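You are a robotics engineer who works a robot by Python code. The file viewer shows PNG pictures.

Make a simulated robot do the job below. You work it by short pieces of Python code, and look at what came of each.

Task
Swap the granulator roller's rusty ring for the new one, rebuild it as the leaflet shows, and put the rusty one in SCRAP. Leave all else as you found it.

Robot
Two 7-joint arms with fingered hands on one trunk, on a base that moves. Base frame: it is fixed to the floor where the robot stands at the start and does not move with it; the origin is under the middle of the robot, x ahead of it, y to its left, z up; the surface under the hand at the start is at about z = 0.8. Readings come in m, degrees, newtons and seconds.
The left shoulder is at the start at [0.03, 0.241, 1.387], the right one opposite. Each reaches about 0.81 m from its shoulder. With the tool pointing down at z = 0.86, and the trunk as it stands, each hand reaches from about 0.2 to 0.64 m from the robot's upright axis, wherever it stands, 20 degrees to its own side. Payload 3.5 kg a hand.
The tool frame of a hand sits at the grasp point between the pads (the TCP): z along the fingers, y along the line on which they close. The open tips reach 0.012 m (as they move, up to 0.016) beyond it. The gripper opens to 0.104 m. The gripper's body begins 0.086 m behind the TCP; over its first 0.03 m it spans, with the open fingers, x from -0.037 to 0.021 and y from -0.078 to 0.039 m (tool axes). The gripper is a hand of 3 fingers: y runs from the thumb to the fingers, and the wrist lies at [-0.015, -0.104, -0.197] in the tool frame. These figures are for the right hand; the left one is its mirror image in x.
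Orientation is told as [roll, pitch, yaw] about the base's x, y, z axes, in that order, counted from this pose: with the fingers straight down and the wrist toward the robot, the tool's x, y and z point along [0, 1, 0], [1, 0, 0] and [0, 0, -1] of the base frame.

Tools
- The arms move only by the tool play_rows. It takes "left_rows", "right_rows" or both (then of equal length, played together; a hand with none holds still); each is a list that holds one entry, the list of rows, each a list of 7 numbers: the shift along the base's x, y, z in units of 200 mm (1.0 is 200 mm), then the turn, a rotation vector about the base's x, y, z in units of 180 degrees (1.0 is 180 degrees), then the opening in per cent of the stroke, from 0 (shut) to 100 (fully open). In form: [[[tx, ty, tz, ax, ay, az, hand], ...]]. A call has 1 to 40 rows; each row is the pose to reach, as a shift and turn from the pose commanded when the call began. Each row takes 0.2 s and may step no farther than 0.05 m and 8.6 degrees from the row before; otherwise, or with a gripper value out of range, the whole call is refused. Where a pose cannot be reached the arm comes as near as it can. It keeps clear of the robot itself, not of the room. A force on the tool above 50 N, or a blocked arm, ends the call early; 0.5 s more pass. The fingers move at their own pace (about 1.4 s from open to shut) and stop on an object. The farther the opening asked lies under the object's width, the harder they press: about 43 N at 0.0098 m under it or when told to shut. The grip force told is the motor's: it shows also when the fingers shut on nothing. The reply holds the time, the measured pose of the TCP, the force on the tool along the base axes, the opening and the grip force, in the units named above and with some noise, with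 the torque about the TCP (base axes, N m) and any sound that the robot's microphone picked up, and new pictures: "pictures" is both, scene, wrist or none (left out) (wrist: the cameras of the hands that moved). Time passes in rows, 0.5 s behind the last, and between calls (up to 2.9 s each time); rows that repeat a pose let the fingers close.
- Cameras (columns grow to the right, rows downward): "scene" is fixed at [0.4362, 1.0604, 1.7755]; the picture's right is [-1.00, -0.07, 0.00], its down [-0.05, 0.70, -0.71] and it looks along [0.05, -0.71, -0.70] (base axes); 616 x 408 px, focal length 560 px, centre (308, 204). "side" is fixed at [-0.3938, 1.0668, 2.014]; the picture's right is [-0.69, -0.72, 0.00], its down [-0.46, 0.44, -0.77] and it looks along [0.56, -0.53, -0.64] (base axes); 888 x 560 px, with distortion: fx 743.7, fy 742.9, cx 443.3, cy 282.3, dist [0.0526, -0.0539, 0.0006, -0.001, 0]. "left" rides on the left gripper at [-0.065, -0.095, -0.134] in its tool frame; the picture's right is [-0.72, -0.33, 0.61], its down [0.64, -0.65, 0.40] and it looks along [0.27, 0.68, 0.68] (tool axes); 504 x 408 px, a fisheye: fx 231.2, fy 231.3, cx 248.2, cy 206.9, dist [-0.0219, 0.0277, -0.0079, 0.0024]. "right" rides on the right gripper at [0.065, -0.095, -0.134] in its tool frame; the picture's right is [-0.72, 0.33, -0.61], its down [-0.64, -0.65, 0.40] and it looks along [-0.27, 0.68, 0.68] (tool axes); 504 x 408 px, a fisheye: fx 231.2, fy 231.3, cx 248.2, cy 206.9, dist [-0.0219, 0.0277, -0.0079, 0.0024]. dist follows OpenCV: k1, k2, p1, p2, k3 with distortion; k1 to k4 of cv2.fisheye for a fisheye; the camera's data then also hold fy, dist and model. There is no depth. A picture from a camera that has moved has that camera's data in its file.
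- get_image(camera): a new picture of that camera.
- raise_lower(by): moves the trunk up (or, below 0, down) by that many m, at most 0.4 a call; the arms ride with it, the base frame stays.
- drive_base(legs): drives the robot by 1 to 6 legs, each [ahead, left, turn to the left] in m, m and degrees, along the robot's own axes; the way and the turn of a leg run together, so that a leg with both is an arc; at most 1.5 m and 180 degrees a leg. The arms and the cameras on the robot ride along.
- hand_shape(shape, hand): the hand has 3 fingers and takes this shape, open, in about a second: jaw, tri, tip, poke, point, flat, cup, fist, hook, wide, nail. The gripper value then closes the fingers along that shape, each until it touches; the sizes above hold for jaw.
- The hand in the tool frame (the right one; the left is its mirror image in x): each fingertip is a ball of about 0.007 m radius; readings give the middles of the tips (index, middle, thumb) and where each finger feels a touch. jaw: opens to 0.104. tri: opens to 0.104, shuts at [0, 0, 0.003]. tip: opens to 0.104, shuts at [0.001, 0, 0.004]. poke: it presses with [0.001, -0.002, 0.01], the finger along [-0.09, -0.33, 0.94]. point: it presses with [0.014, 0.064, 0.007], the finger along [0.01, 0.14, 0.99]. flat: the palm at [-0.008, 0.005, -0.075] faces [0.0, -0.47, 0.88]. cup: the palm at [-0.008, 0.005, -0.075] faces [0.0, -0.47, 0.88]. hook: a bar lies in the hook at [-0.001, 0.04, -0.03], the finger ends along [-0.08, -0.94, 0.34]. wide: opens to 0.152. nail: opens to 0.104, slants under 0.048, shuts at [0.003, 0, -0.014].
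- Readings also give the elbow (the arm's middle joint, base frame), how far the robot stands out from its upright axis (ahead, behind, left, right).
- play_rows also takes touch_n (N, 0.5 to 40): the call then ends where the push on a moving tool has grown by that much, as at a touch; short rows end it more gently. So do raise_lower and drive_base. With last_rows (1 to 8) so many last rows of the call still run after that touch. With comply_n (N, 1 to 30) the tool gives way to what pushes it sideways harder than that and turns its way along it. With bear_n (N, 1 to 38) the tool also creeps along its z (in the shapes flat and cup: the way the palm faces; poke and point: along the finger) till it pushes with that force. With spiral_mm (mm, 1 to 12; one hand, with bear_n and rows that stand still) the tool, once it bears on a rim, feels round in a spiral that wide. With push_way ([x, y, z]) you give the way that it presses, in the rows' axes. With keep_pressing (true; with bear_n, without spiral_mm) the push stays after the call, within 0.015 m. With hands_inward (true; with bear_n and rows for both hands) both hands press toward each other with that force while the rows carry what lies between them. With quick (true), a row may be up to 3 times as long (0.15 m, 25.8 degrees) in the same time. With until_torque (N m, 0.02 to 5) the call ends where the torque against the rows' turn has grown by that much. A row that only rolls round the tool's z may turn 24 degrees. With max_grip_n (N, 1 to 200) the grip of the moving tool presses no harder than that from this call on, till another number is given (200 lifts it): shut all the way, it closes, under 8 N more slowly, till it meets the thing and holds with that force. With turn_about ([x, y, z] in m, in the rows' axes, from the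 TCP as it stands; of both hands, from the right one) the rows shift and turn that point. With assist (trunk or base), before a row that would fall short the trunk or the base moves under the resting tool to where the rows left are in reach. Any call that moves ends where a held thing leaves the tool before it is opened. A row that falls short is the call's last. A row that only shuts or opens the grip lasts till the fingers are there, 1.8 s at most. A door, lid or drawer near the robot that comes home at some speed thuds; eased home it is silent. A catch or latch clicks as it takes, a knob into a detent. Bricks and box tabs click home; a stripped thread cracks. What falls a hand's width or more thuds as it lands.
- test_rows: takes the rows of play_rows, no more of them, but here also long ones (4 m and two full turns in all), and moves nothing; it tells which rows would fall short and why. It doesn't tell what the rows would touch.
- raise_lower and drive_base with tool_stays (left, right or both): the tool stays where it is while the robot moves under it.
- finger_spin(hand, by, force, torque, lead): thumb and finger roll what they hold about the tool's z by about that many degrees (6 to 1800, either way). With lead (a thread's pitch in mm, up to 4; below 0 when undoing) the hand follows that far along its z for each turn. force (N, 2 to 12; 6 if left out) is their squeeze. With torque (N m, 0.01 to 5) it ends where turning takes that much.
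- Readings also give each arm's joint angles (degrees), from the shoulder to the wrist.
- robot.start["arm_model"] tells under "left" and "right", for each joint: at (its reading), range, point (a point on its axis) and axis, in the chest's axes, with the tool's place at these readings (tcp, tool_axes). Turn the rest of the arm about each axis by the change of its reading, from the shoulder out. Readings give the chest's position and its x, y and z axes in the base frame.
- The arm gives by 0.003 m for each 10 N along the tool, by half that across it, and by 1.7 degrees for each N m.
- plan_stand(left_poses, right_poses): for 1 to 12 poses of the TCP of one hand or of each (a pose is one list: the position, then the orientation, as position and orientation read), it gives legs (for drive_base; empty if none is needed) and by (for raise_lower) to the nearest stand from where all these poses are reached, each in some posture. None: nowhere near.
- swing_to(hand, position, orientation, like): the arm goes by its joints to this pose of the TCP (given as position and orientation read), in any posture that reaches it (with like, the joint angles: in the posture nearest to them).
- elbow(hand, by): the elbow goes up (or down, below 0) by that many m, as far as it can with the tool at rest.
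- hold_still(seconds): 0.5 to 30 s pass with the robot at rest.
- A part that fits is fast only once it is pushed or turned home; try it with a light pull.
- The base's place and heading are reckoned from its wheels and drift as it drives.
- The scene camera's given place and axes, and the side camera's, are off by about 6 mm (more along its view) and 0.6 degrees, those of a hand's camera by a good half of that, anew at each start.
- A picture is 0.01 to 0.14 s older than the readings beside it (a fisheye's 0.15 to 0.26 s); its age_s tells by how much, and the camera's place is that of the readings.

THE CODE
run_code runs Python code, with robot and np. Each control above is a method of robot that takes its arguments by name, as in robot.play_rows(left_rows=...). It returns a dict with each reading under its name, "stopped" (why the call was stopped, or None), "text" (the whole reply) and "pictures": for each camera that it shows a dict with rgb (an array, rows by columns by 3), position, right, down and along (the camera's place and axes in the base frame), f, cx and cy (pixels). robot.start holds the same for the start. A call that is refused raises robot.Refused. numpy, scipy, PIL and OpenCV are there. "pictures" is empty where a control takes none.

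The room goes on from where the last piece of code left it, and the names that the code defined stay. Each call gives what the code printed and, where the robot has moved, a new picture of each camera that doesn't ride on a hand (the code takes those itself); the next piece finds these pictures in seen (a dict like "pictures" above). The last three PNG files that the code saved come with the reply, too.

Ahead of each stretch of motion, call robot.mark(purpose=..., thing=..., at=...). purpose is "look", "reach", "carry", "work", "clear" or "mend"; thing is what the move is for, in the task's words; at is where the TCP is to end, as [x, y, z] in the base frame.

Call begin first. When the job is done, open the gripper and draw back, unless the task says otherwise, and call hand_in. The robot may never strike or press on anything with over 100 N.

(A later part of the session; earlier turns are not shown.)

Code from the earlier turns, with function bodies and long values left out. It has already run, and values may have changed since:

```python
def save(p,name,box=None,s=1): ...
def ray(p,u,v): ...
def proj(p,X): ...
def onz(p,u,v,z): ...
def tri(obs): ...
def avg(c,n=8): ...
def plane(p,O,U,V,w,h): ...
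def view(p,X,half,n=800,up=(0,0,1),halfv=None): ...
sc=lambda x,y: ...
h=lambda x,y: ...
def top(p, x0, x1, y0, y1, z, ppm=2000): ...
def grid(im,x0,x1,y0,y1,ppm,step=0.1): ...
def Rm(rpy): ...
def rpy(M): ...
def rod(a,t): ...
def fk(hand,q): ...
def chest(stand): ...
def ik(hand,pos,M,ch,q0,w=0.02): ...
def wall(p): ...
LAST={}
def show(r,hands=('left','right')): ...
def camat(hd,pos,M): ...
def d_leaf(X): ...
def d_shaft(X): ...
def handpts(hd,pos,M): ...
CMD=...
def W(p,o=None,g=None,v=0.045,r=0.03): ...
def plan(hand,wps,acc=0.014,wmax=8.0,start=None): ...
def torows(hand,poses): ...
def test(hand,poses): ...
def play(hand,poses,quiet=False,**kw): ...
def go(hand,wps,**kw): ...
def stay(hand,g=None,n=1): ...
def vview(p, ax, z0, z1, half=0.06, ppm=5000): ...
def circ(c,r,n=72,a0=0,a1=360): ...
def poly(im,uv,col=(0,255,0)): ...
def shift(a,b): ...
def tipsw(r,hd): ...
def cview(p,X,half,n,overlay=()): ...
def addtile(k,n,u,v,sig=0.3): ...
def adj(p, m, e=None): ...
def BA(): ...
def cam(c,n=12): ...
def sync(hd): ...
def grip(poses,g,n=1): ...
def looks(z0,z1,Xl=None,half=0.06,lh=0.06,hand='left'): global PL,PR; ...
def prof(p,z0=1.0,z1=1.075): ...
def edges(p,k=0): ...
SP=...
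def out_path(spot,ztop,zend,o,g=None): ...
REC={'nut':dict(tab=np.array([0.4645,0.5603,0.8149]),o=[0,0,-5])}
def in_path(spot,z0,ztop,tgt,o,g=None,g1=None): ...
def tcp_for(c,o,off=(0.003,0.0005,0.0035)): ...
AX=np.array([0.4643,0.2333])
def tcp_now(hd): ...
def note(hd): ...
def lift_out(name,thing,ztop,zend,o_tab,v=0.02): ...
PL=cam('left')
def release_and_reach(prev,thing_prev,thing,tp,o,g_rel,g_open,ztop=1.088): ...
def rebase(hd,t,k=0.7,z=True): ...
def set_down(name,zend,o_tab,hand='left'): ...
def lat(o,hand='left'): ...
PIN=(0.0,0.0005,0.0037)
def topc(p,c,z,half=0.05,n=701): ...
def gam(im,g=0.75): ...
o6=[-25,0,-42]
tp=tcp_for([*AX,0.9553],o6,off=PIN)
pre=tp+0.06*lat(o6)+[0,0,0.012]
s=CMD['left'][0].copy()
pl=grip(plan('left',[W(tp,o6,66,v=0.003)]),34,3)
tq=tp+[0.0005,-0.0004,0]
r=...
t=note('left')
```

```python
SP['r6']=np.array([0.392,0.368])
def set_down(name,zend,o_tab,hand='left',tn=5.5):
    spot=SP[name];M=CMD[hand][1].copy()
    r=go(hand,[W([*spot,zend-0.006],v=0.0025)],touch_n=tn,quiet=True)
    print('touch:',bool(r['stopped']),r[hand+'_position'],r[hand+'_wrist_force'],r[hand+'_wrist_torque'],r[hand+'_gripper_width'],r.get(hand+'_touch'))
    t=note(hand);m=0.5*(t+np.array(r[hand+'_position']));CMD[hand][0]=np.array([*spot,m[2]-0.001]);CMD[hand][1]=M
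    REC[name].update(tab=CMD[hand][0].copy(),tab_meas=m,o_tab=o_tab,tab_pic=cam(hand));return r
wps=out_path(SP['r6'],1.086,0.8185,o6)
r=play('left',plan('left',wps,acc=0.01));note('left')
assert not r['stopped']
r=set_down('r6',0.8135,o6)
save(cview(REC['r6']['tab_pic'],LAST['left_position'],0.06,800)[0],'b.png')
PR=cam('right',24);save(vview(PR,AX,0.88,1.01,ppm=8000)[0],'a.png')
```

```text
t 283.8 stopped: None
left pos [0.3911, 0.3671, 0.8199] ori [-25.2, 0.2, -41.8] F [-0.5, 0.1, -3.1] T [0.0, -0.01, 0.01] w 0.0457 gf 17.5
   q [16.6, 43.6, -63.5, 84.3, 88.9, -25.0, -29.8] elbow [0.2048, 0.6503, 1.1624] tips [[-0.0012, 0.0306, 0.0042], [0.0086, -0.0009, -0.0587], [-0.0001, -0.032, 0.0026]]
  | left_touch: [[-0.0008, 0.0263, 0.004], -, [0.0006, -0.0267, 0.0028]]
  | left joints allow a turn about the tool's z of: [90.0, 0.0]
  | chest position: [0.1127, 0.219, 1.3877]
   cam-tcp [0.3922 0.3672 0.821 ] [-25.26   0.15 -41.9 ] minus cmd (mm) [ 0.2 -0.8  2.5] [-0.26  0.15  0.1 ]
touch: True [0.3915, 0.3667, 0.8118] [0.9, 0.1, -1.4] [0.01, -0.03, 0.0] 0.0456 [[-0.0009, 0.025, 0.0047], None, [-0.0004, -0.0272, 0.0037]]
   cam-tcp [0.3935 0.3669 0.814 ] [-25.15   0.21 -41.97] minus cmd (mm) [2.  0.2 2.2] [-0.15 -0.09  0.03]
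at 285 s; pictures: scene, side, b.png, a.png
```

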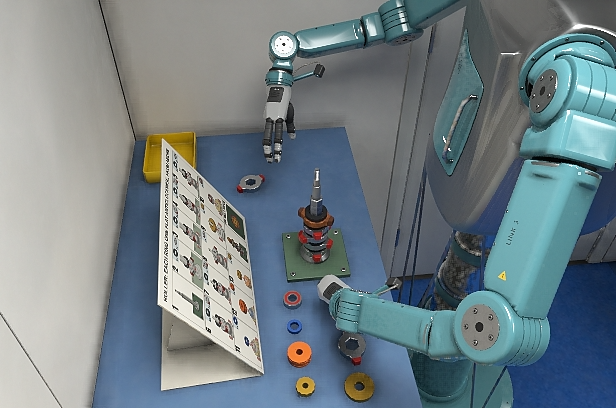

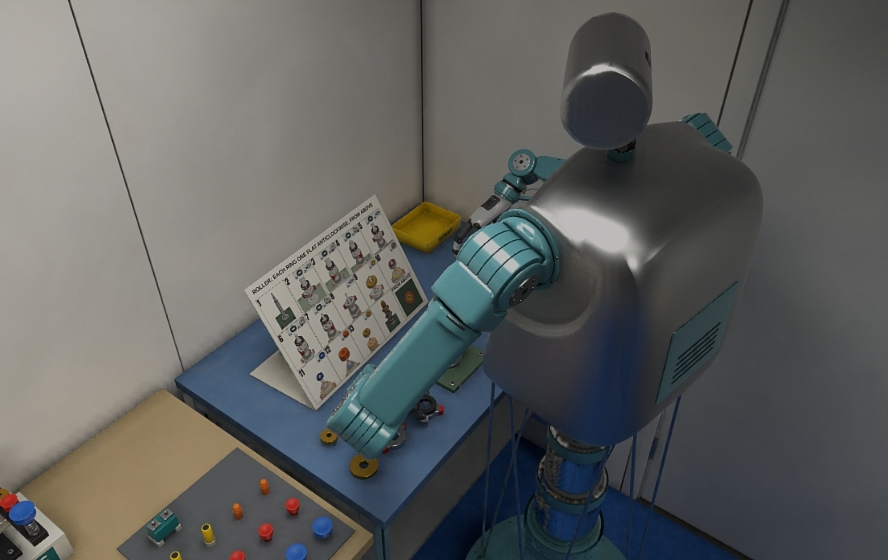

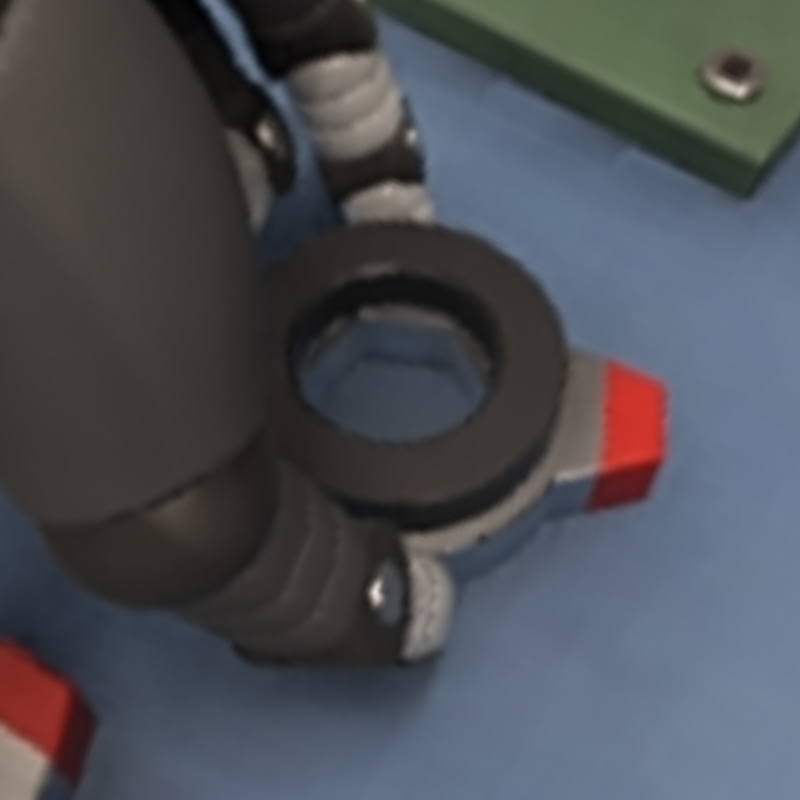

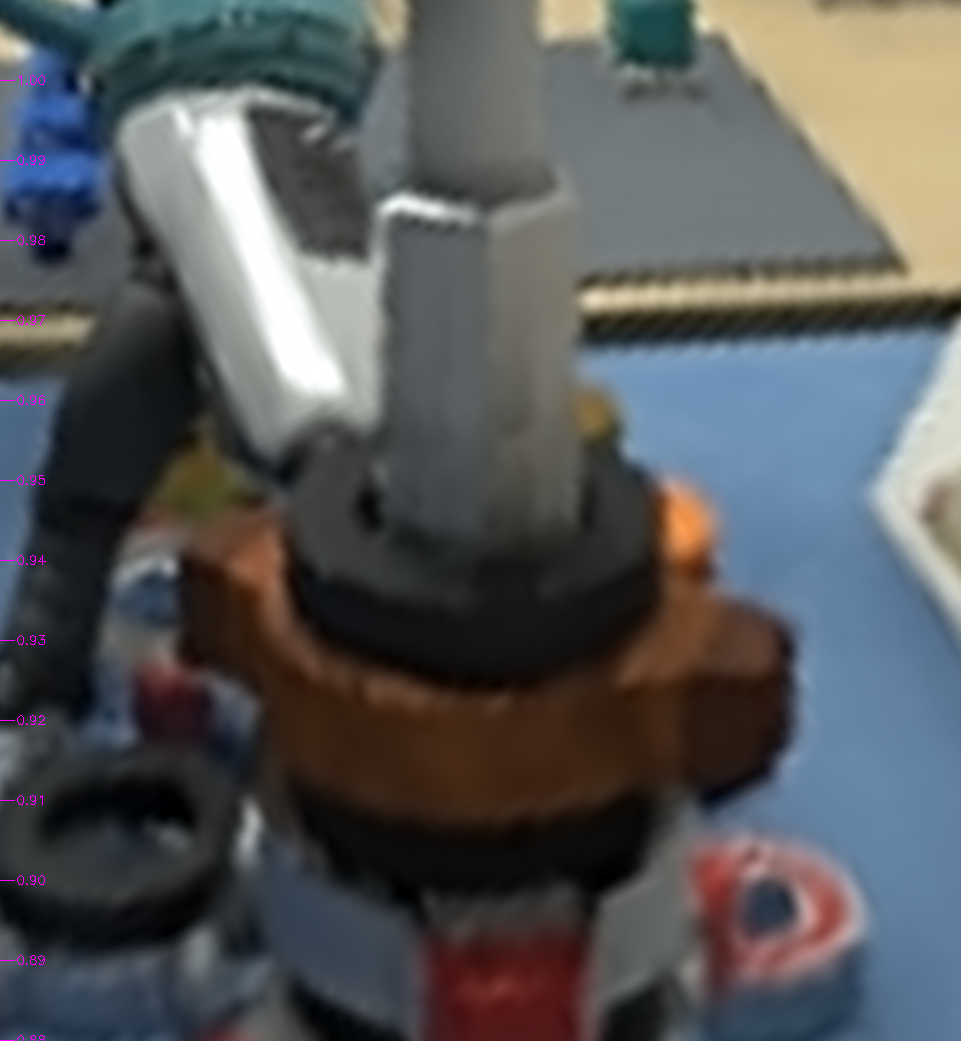

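```python
o5=[-25,0,8];tp=tcp_for([*AX,0.9455],o5,off=PIN);pre=tp+0.065*lat(o5)+[0,0,0.012]
s=CMD['left'][0].copy()
robot.mark(purpose='clear',thing='ring 6 with its spacer',at=list(s+[0,0,0.05]))
play('left',stay('left',68,1),quiet=True);REC['r6']['rel_pic']=cam('left')
robot.mark(purpose='reach',thing='spacer on the rusty ring',at=list(tp))
pl=plan('left',[W(s+[0,0,0.055],r=0.03),W(pre+[-0.01,0.03,-0.01],o5,70,r=0.03),W(tp+0.035*lat(o5)+[0,0,0.006],g=68,v=0.03),W(tp+0.004*lat(o5),g=68,v=0.02,r=0),W(tp,g=68,v=0.002)])
for p_,M_,g_ in pl:
    hp=[p_+M_@np.array(v) for v in [(0,0.046,0.004),(0,-0.046,0.004)]];print(p_,[float(round(d_shaft(x),3)) for x in hp])
test('left',pl)
r=play('left',pl);t=note('left')
looks(0.90,1.02)
```

```text
[0.392  0.368  0.8185] [0.11, 0.196]
[0.392  0.368  0.8383] [0.11, 0.196]
[0.3959 0.3651 0.8673] [0.106, 0.192]
[0.4014 0.361  0.8812] [0.104, 0.183]
[0.4092 0.3553 0.8944] [0.102, 0.171]
[0.4174 0.3492 0.9075] [0.1, 0.158]
[0.4256 0.3432 0.9205] [0.1, 0.144]
[0.4336 0.3368 0.9332] [0.101, 0.129]
[0.4402 0.3286 0.9425] [0.1, 0.114]
[0.4479 0.3125 0.9508] [0.089, 0.094]
[0.4551 0.2845 0.9538] [0.067, 0.07]
[0.4595 0.2628 0.9532] [0.053, 0.054]
[0.4621 0.2452 0.9501] [0.047, 0.048]
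[0.4631 0.2385 0.9489] [0.046, 0.047]
[0.4633 0.2366 0.9489] [0.046, 0.047]
[0.4636 0.2348 0.9489] [0.046, 0.047]
16 rows: every row is in reach
left fingertips at the last pose, as now bent (base frame): [[0.505, 0.238, 0.946], [0.455, 0.262, 0.989], [0.42, 0.227, 0.947]]
t 290.2 stopped: None
left pos [0.4632, 0.2343, 0.9501] ori [-25.1, 0.1, 7.9] F [-0.5, -0.1, 0.3] T [0.01, 0.0, 0.01] w 0.0713 gf 0.0
   q [-0.1, 12.9, -41.4, 112.8, -8.9, -62.7, 63.3] elbow [0.1468, 0.5072, 1.0852] tips [[0.0003, 0.0413, 0.004], [0.0094, -0.0032, -0.0466], [0.0002, -0.0439, 0.0029]]
  | left joints allow a turn about the tool's z of: [350.0, -20.0]
  | chest position: [0.1127, 0.2189, 1.3873]
   cam-tcp [0.4643 0.2336 0.9508] [-25.19   0.17   7.88] minus cmd (mm) [ 0.7 -1.1  1.9] [-0.19  0.17 -0.12]
at 290 s; pictures: scene, side, a.png
```

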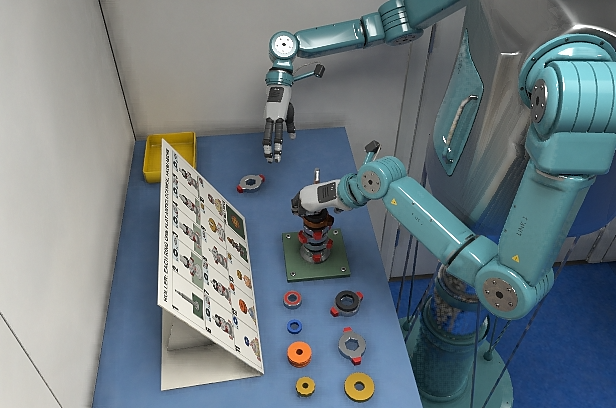

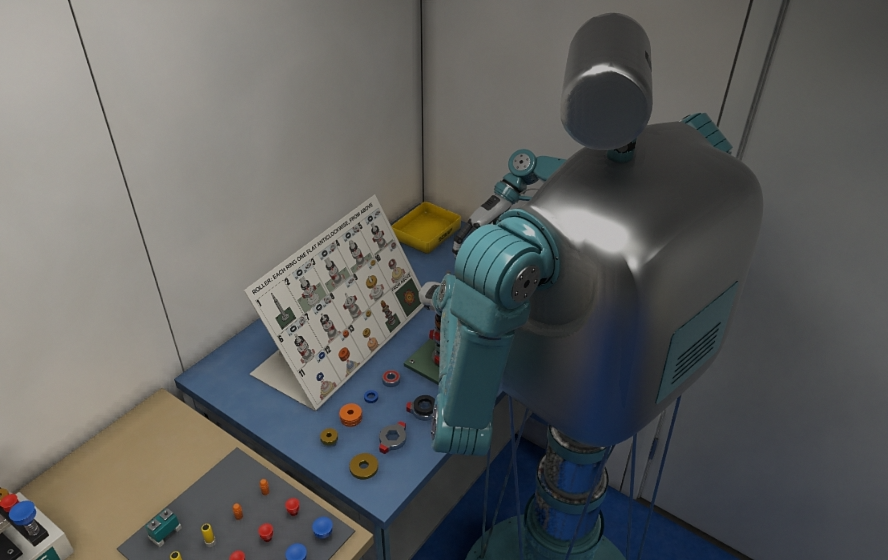

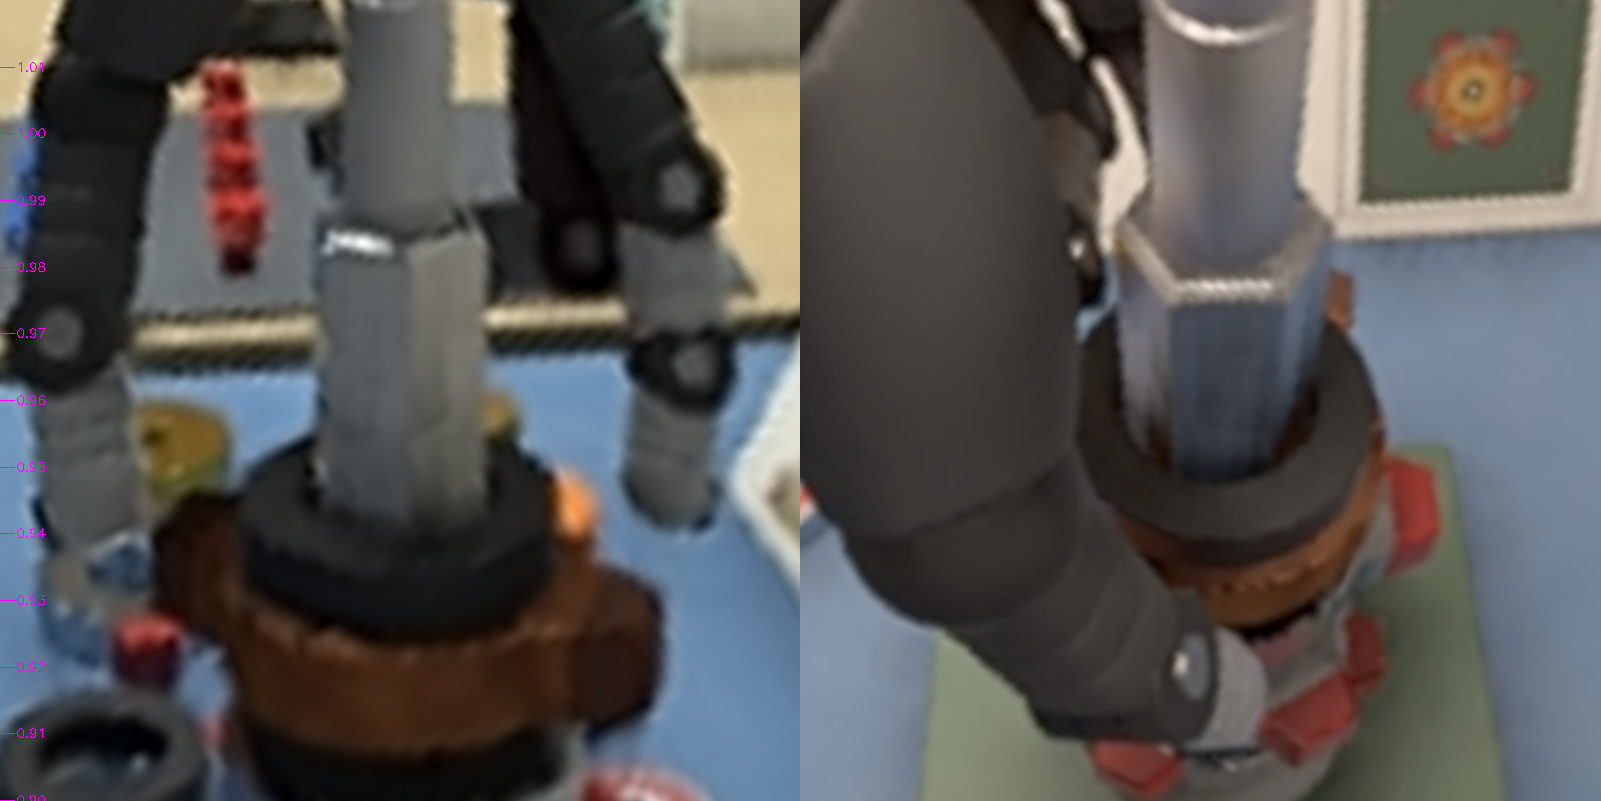

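```python
CMD['left'][0]=CMD['left'][0]+[0,-0.0005,0.0015]
tp=tp-[0,0,0.0008]
pl=grip(plan('left',[W(tp,o5,62,v=0.003)]),28,3)
r=play('left',pl,max_grip_n=13);t=note('left')
REC['s5']=dict(sh=tp.copy(),sh_meas=0.5*(t+np.array(r['left_position'])),o=o5,g=68,sh_pic=cam('left'))
looks(0.90,1.02)
```

```text
t 292.3 stopped: None
left pos [0.4637, 0.235, 0.9469] ori [-25.2, 0.1, 7.8] F [2.6, -0.9, -0.1] T [-0.02, 0.03, 0.01] w 0.0421 gf 13.5
   q [-0.3, 13.0, -41.3, 112.5, -8.8, -62.0, 63.3] elbow [0.1431, 0.5106, 1.0863] tips [[0.0002, 0.029, 0.0046], [0.0098, -0.0024, -0.0555], [0.0, -0.0296, 0.0034]]
  | left_mean force: [2.48, -0.19, -0.05]
  | left_touch: [[0.0009, 0.0222, 0.0047], -, [-0.0008, -0.0241, 0.0027]]
  | right_mean force: [0.06, 0.22, 0.15]
  | left joints allow a turn about the tool's z of: [350.0, -20.0]
  | chest position: [0.1129, 0.2189, 1.3873]
   cam-tcp [0.464  0.2359 0.9467] [-25.32   0.11   7.91] minus cmd (mm) [ 0.4  1.1 -1.3] [-0.32  0.11 -0.09]
at 292 s; pictures: scene, side, a.png
```

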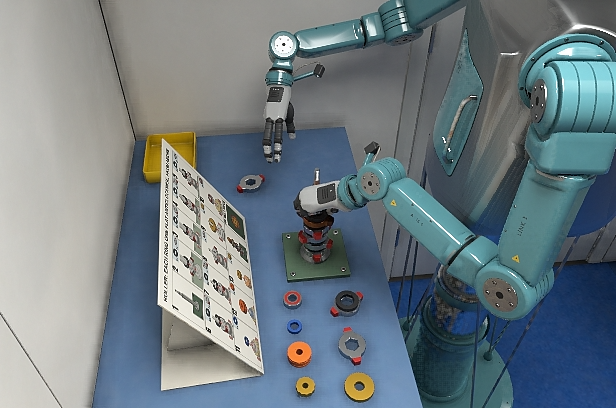

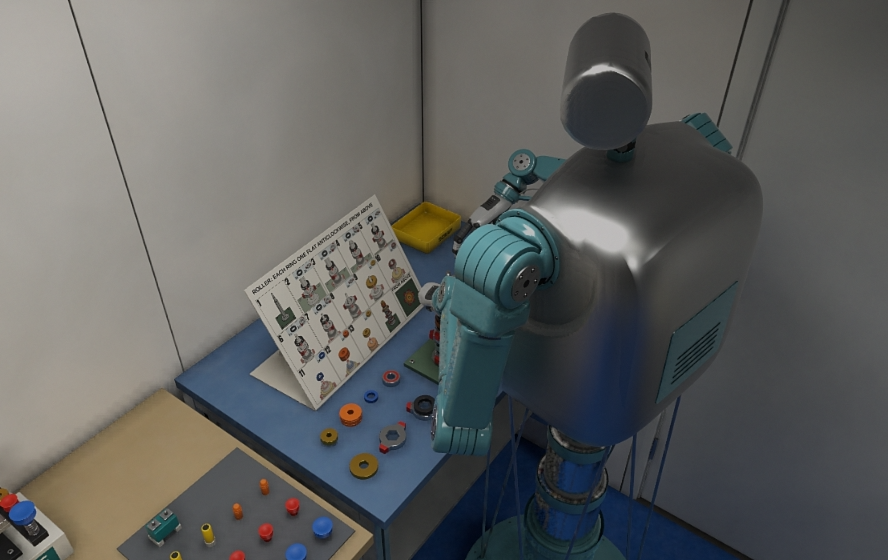

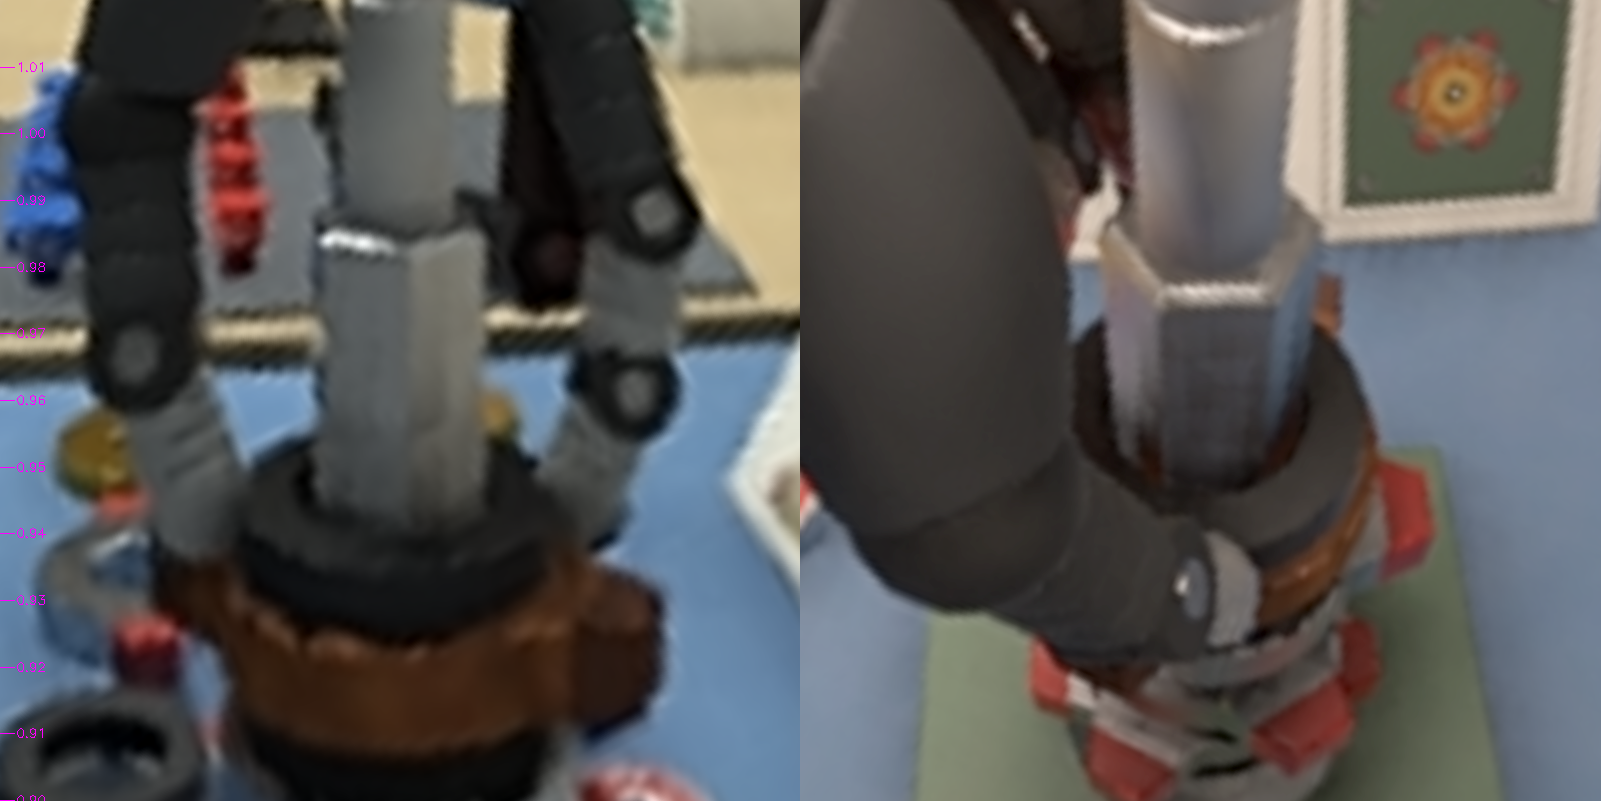

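```python
tq=tp+[0.0008,0,0]
WAIT=np.array([0.45,0.395,1.0]);oW=[-25,0,-38]
robot.mark(purpose='carry',thing='spacer from the rusty ring',at=list(WAIT))
r=go('left',[W(tq+[0,0,0.004],v=0.003,r=0),W(tq+[0,0,0.05],v=0.012,r=0),W([*tq[:2],1.083],v=0.025,r=0),W([*tq[:2],1.085],v=0.002)]);t=note('left')
looks(0.96,1.12);REC['s5']['top_pic']=PL;REC['s5']['top']=0.5*(t+np.array(r['left_position']))
c_=camat('left',WAIT,Rm(oW));print(c_['position'],proj(c_,[[*AX,z] for z in (0.92,0.985,1.064,1.09)]).round(),proj(c_,WAIT).round())
```

```text
t 295.0 stopped: None
left pos [0.4625, 0.2341, 1.0841] ori [-25.1, 0.1, 7.8] F [-0.2, 0.2, -1.4] T [-0.02, 0.01, -0.01] w 0.0413 gf 12.6
   q [13.3, 12.7, -43.9, 132.2, -1.3, -92.0, 64.9] elbow [0.2146, 0.5055, 1.1025] tips [[0.0004, 0.0264, 0.004], [0.0095, -0.0017, -0.0599], [0.001, -0.0303, 0.0028]]
  | left_touch: [[0.0005, 0.0229, 0.0041], -, [0.0005, -0.0242, 0.0036]]
  | left joints allow a turn about the tool's z of: [270.0, -30.0]
  | chest position: [0.1124, 0.2188, 1.3875]
   cam-tcp [0.4639 0.2341 1.0859] [-25.18  -0.02   7.9 ] minus cmd (mm) [-0.5 -0.7  0.9] [-0.18 -0.02 -0.1 ]
[0.3737 0.4517 1.1489] [[317. 181.]
 [314. 143.]
 [307.  82.]
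 [303.  59.]] [254. 251.]
at 295 s; pictures: scene, side, a.png
```

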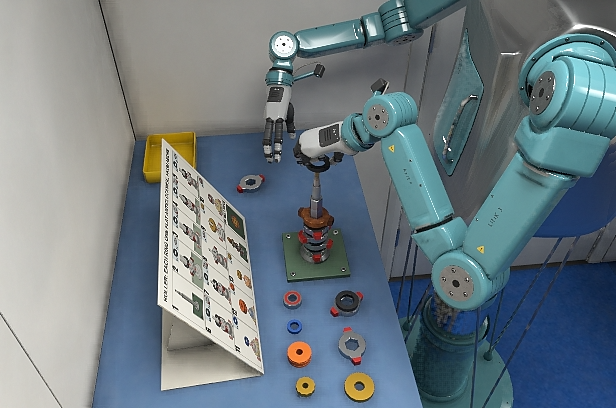

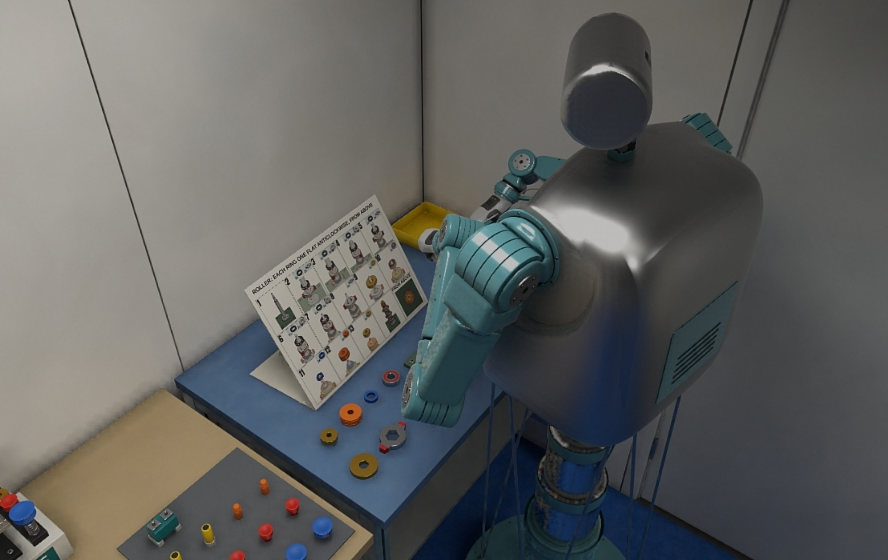

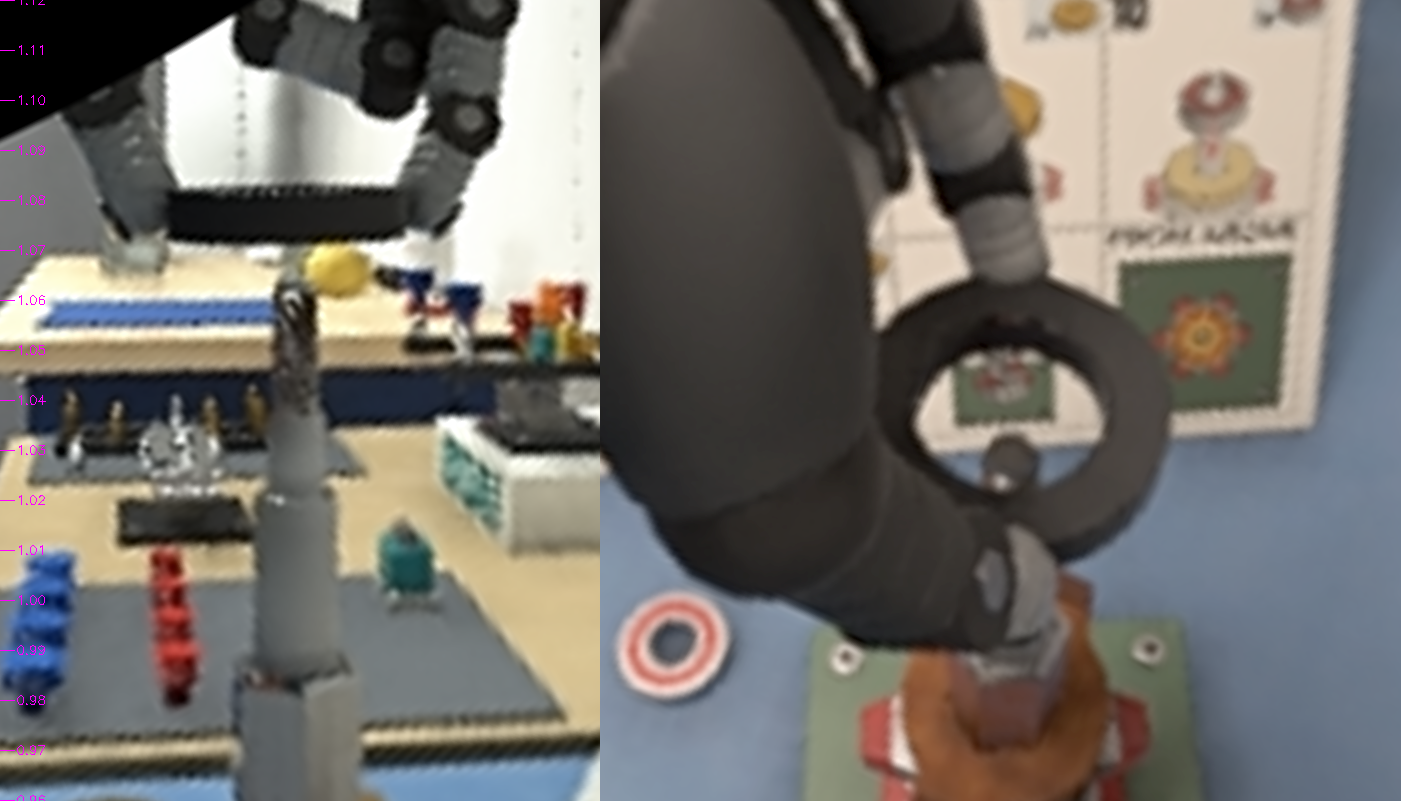

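```python
def play2(pL,pR,**kw):
    n=max(len(pL),len(pR));pL=pL+[pL[-1]]*(n-len(pL));pR=pR+[pR[-1]]*(n-len(pR))
    r=robot.play_rows(left_rows=[torows('left',pL)],right_rows=[torows('right',pR)],**kw)
    for hd,ps in (('left',pL),('right',pR)):
        if r['stopped']: CMD[hd]=[np.array(r[hd+'_position']),Rm(r[hd+'_orientation']),ps[-1][2]]
        else: CMD[hd]=[ps[-1][0].copy(),ps[-1][1].copy(),ps[-1][2]]
    show(r);return r
WAIT=np.array([0.45,0.40,0.97]);oW=[-25,0,-38]
oR=[25,0,70];tpR=tcp_for([*AX,0.9312],oR,off=PIN);preR=tpR+0.06*lat(oR,'right')+[0,0,0.012]
print(LAST['right_position'],LAST['right_orientation'],CMD['right'][0],tpR,preR)
pL=plan('left',[W([0.46,0.31,1.087],r=0.04),W(WAIT,oW)],acc=0.011)
pR=plan('right',[W(preR,oR,76,v=0.035,r=0.03),W(tpR+0.004*lat(oR,'right'),g=72,v=0.018,r=0),W(tpR,g=72,v=0.002)],acc=0.011)
print(len(pL),len(pR))
for i,(p_,M_,g_) in enumerate(pR):
    hp=[p_+M_@np.array(v) for v in [(0,0.05,0.004),(0,-0.05,0.004)]];print(p_,[float(round(d_shaft(x),3)) for x in hp],pL[min(i,len(pL)-1)][0])
test('right',pR);test('left',pL)
oS=[25,0,0];SP['rusty']=np.array([0.535,0.06]);oN=[25,0,-45];NEW=np.array([0.6431,0.0066]);tN=tcp_for([*NEW,0.809],oN,off=PIN)
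full=plan('right',[W(preR,oR),W(tpR,r=0),W([*tpR[:2],1.086],r=0),W([0.49,0.16,1.088]),W([*SP['rusty'],0.86],oS),W([*SP['rusty'],0.812],r=0),W([*SP['rusty'],0.86]),W(tN+[0,0,0.04],oN),W(tN,r=0)],acc=0.05)
test('right',full)
```

```text
[0.5504, 0.0399, 0.9591] [9.9, -10.0, 74.8] [0.55 0.04 0.96] [0.4656 0.2323 0.9346] [0.522  0.2118 0.9466]
12 13
[0.5492 0.0451 0.9596] [0.17, 0.246] [0.4641 0.2398 1.0851]
[0.5467 0.0605 0.9584] [0.157, 0.23] [0.4632 0.2548 1.0855]
[0.5425 0.0862 0.9564] [0.135, 0.204] [0.4617 0.2798 1.0859]
[0.5371 0.1193 0.9538] [0.109, 0.17] [0.4596 0.3097 1.0776]
[0.5316 0.1529 0.9512] [0.088, 0.137] [0.4581 0.3272 1.0639]
[0.5263 0.185  0.9486] [0.077, 0.105] [0.4564 0.3424 1.0449]
[0.5173 0.2062 0.9458] [0.071, 0.081] [0.4547 0.3573 1.0255]
[0.5043 0.2174 0.9426] [0.064, 0.066] [0.4531 0.3721 1.0063]
[0.4885 0.224  0.9389] [0.055, 0.056] [0.4517 0.3843 0.9904]
[0.4744 0.2291 0.9357] [0.05, 0.051] [0.4508 0.393  0.9791]
[0.4691 0.231  0.9346] [0.05, 0.051] [0.4502 0.3983 0.9723]
[0.4673 0.2317 0.9346] [0.05, 0.051] [0.45 0.4  0.97]
[0.4656 0.2323 0.9346] [0.05, 0.051] [0.45 0.4  0.97]
13 rows: every row is in reach
right fingertips at the last pose, as now bent (base frame): [[0.48, 0.289, 0.934], [0.494, 0.285, 0.926], [0.445, 0.177, 0.933]]
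12 rows: every row is in reach
left fingertips at the last pose, as now bent (base frame): [[0.47, 0.382, 0.966], [0.469, 0.427, 1.019], [0.426, 0.418, 0.966]]
29 rows: every row is in reach
right fingertips at the last pose, as now bent (base frame): [[0.687, -0.031, 0.812], [0.678, -0.042, 0.804], [0.601, 0.048, 0.811]]
at 295 s; pictures: scene, side
```

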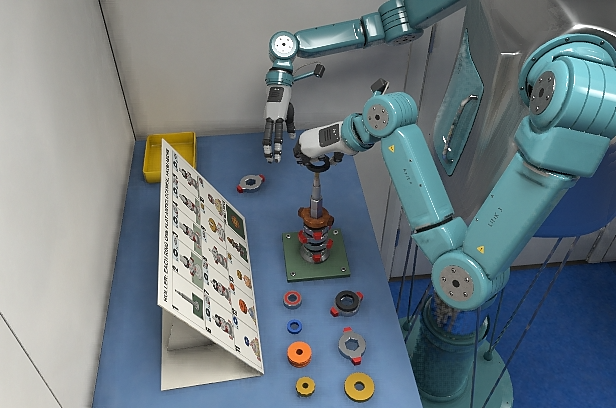

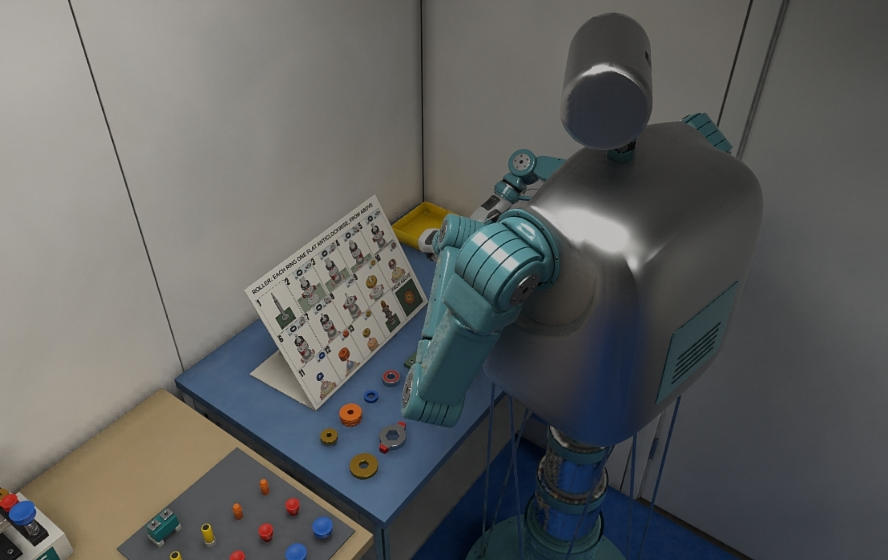

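```python
robot.mark(purpose='reach',thing='rusty ring',at=list(tpR))
r=robot.hand_shape(shape='tip',hand='right');CMD['right'][2]=100.
r=play2(pL,pR);tl_=note('left');tr_=note('right')
looks(0.89,1.07,hand='right')
save(cview(PL,LAST['left_position'],0.06,600)[0],'b.png');PLw0=PL
```

```text
t 298.8 stopped: None
left pos [0.449, 0.3996, 0.9692] ori [-24.9, -0.1, -38.0] F [-0.7, 0.9, -0.6] T [-0.02, -0.02, 0.04] w 0.0413 gf 13.1
   q [11.8, 51.5, -35.9, 107.0, 76.2, -48.0, -6.7] elbow [0.1892, 0.6835, 1.1945] tips [[0.0004, 0.0264, 0.004], [0.0095, -0.0017, -0.0599], [0.001, -0.0303, 0.0028]]
right pos [0.4664, 0.2316, 0.9333] ori [24.8, 0.2, 69.6] F [0.0, 0.4, 0.2] T [0.01, -0.06, -0.03] w 0.0736 gf 0.1
   q [33.5, 14.1, -51.3, 75.4, 71.9, -65.9, -28.6] elbow [0.3034, -0.0732, 1.142] tips [[-0.0003, 0.045, 0.0036], [-0.0085, -0.0048, -0.0468], [0.0004, -0.0445, 0.0032]]
  | left_touch: [[0.0008, 0.0232, 0.0041], -, [0.0, -0.0239, 0.003]]
  | left joints allow a turn about the tool's z of: [170.0, -160.0]
  | right joints allow a turn about the tool's z of: [120.0, -50.0]
  | chest position: [0.1124, 0.2189, 1.3872]
   cam-tcp [0.4495 0.4009 0.9705] [-25.06  -0.19 -38.01] minus cmd (mm) [-0.5  0.9  0.5] [-0.06 -0.19 -0.01]
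   cam-tcp [0.4649 0.2314 0.9348] [24.99  0.12 69.69] minus cmd (mm) [-0.7 -0.9  0.2] [-0.01  0.12 -0.31]
at 299 s; pictures: scene, side, a.png, b.png
```

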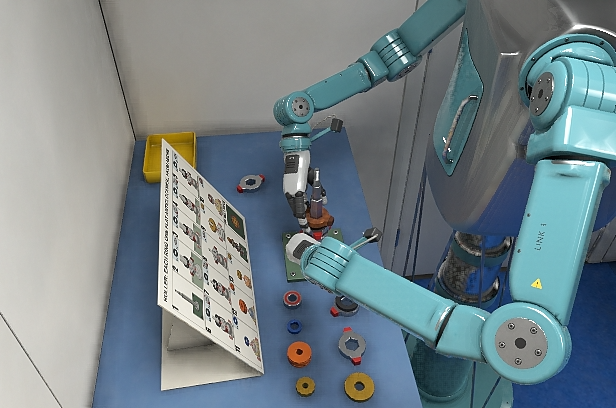

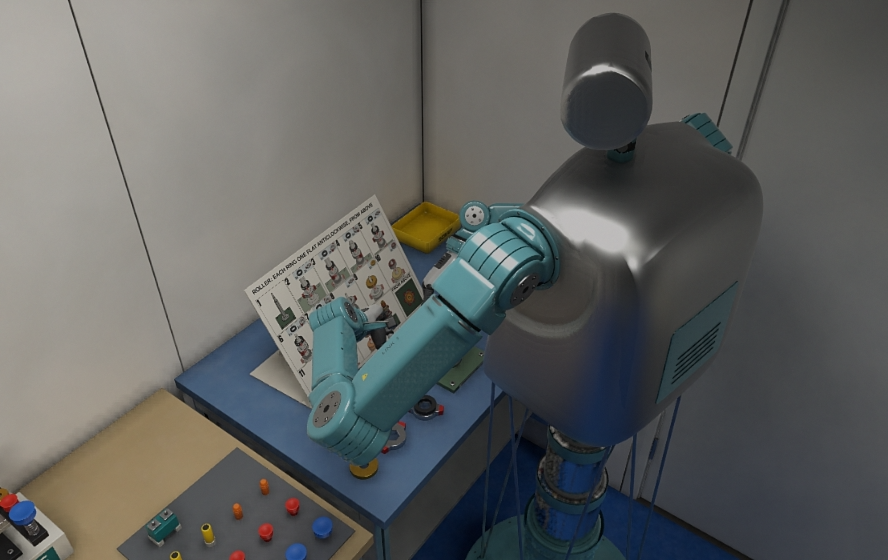

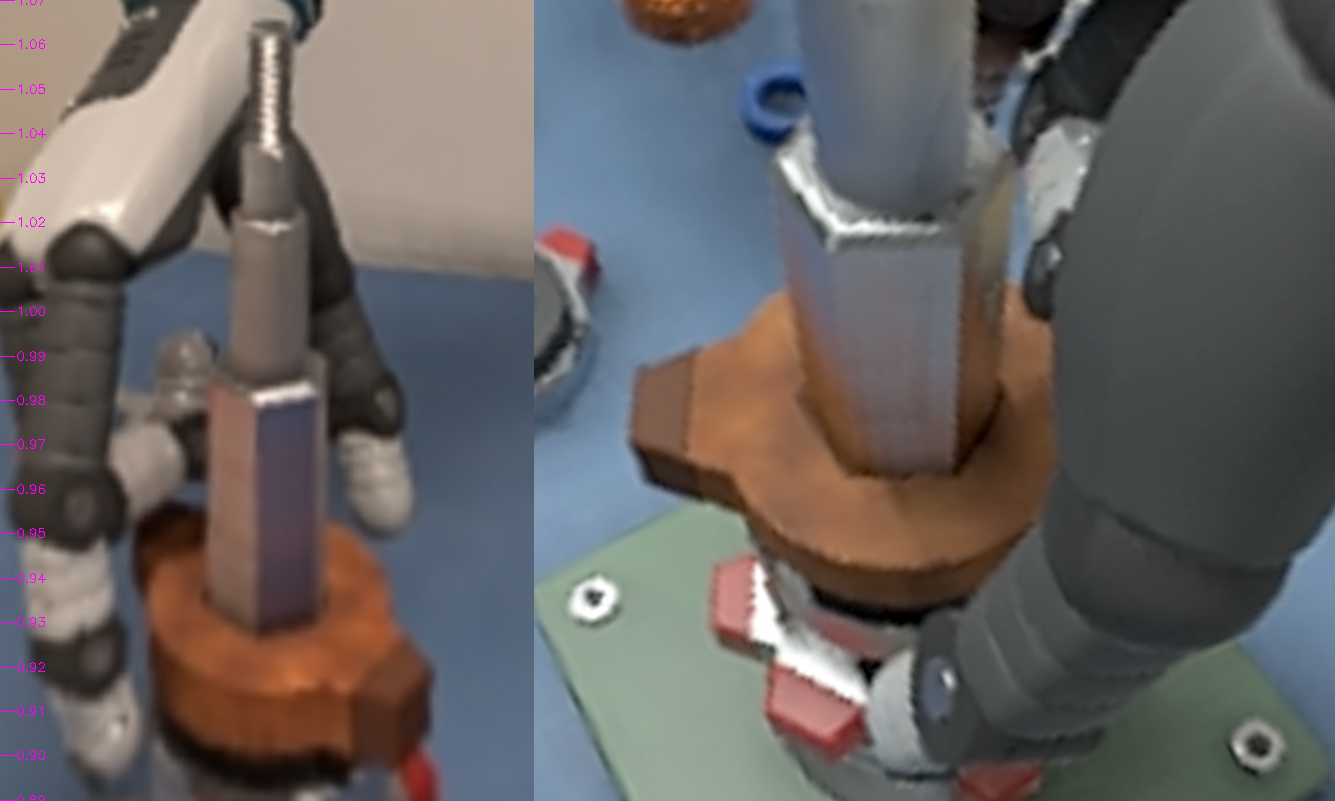

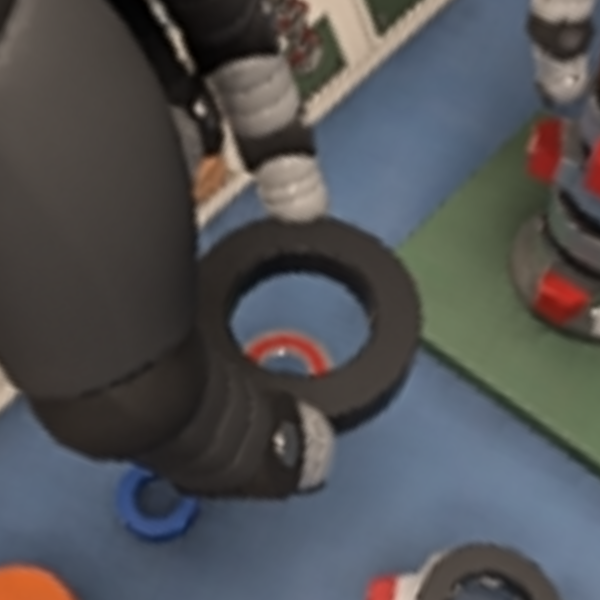

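```python
def hexpts(c,R,a,z): 
    t=np.radians(a+60*np.arange(7));return np.stack([c[0]+R*np.cos(t),c[1]+R*np.sin(t),z+0*t],1)
def tooth(c,a,z,s=1):
    u=s*np.array([np.cos(np.radians(a)),np.sin(np.radians(a))]);v=np.array([-u[1],u[0]])
    return np.array([[*(np.array(c[:2])+r_*u+w_*v),z] for r_,w_ in [(0.0315,0.009),(0.040,0.006),(0.040,-0.006),(0.0315,-0.009),(0.0315,0.009)]])
def ring_ov(p,c,a,z,half=0.05,n=701,cc=None,extra=()):
    im,to=topc(p,c if cc is None else cc,z,half,n);im=gam(im)
    for X in [hexpts(c,0.0147,a,z),circ([c[0],c[1],z],0.027),tooth(c,a,z),tooth(c,a,z,-1),*extra]: poly(im,to(X))
    return im
tw=tipsw(LAST,'right')
ex=[hexpts(AX,0.0127,100.5,0.9865),circ(tw[0],0.007),circ(tw[2],0.007)]
save(np.hstack([ring_ov(PR,AX,160.5,0.9375,extra=ex),ring_ov(PL,AX,160.5,0.9375,extra=ex)]),'a.png')
```

```text
at 299 s; pictures: a.png
```

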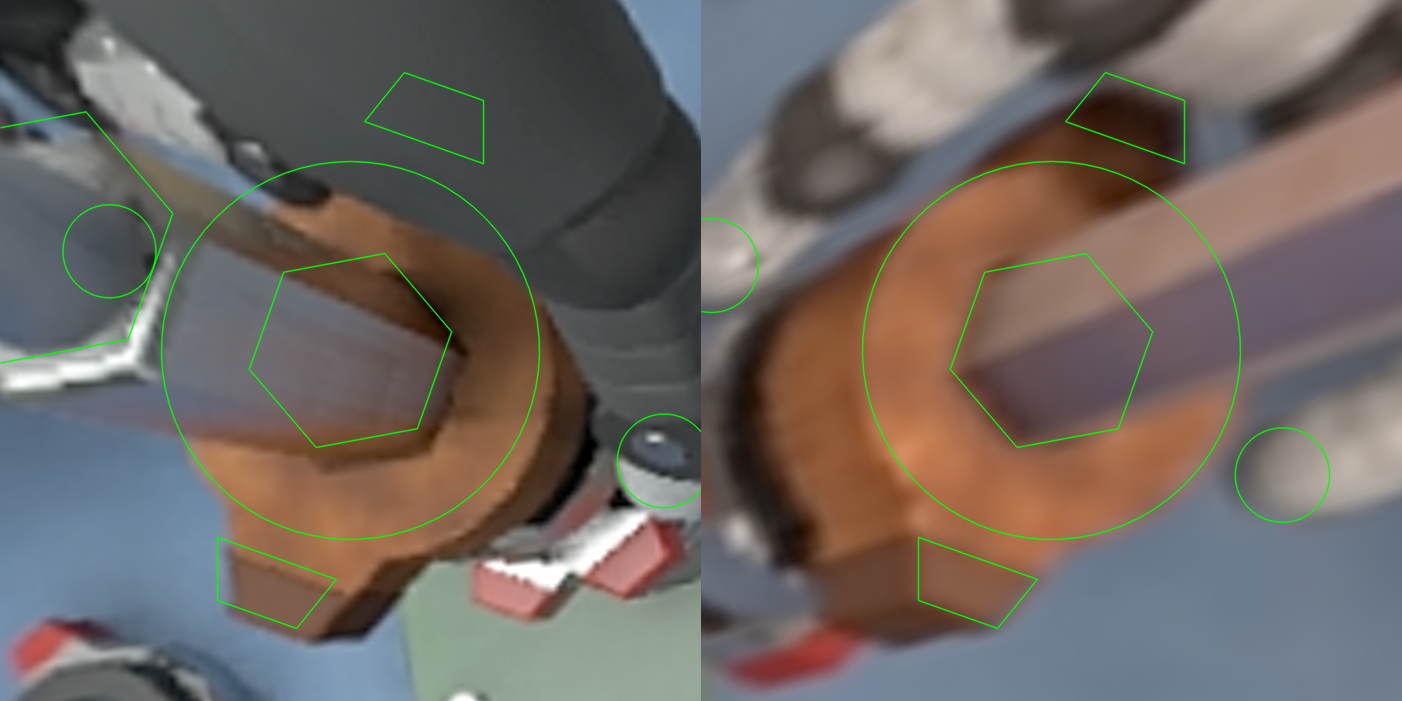

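```python
r=play('right',stay('right',34,3),max_grip_n=17);t=note('right')
REC['rusty']=dict(sh=tpR.copy(),sh_meas=0.5*(t+np.array(r['right_position'])),o=oR,g=72,sh_pic=cam('right'))
print(r.get('left_touch'),r['left_gripper_width'])
looks(0.89,1.07,hand='right')
```

```text
t 300.5 stopped: None
right pos [0.466, 0.2326, 0.935] ori [24.8, 0.2, 69.6] F [1.7, 1.3, 0.5] T [-0.04, 0.02, -0.01] w 0.0468 gf 17.0
   q [33.6, 14.1, -51.3, 75.5, 71.9, -66.0, -28.5] elbow [0.3034, -0.0732, 1.142] tips [[-0.0006, 0.0305, 0.004], [-0.0093, -0.0042, -0.0559], [0.0004, -0.0324, 0.003]]
  | left_mean force: [-0.08, 0.1, -0.89]
  | left_touch: [[0.0011, 0.0222, 0.0039], -, [-0.0006, -0.0248, 0.0032]]
  | right_mean force: [0.55, 0.59, 0.05]
  | right_touch: [[0.0005, 0.0256, 0.0038], -, [0.0005, -0.0281, 0.0035]]
  | right joints allow a turn about the tool's z of: [120.0, -50.0]
  | chest position: [0.1128, 0.2191, 1.3872]
   cam-tcp [0.4665 0.2316 0.9361] [24.9   0.13 69.62] minus cmd (mm) [ 0.9 -0.6  1.5] [-0.1   0.13 -0.38]
[[0.0011, 0.0222, 0.0039], None, [-0.0006, -0.0248, 0.0032]] 0.0413
at 301 s; pictures: scene, side, a.png
```

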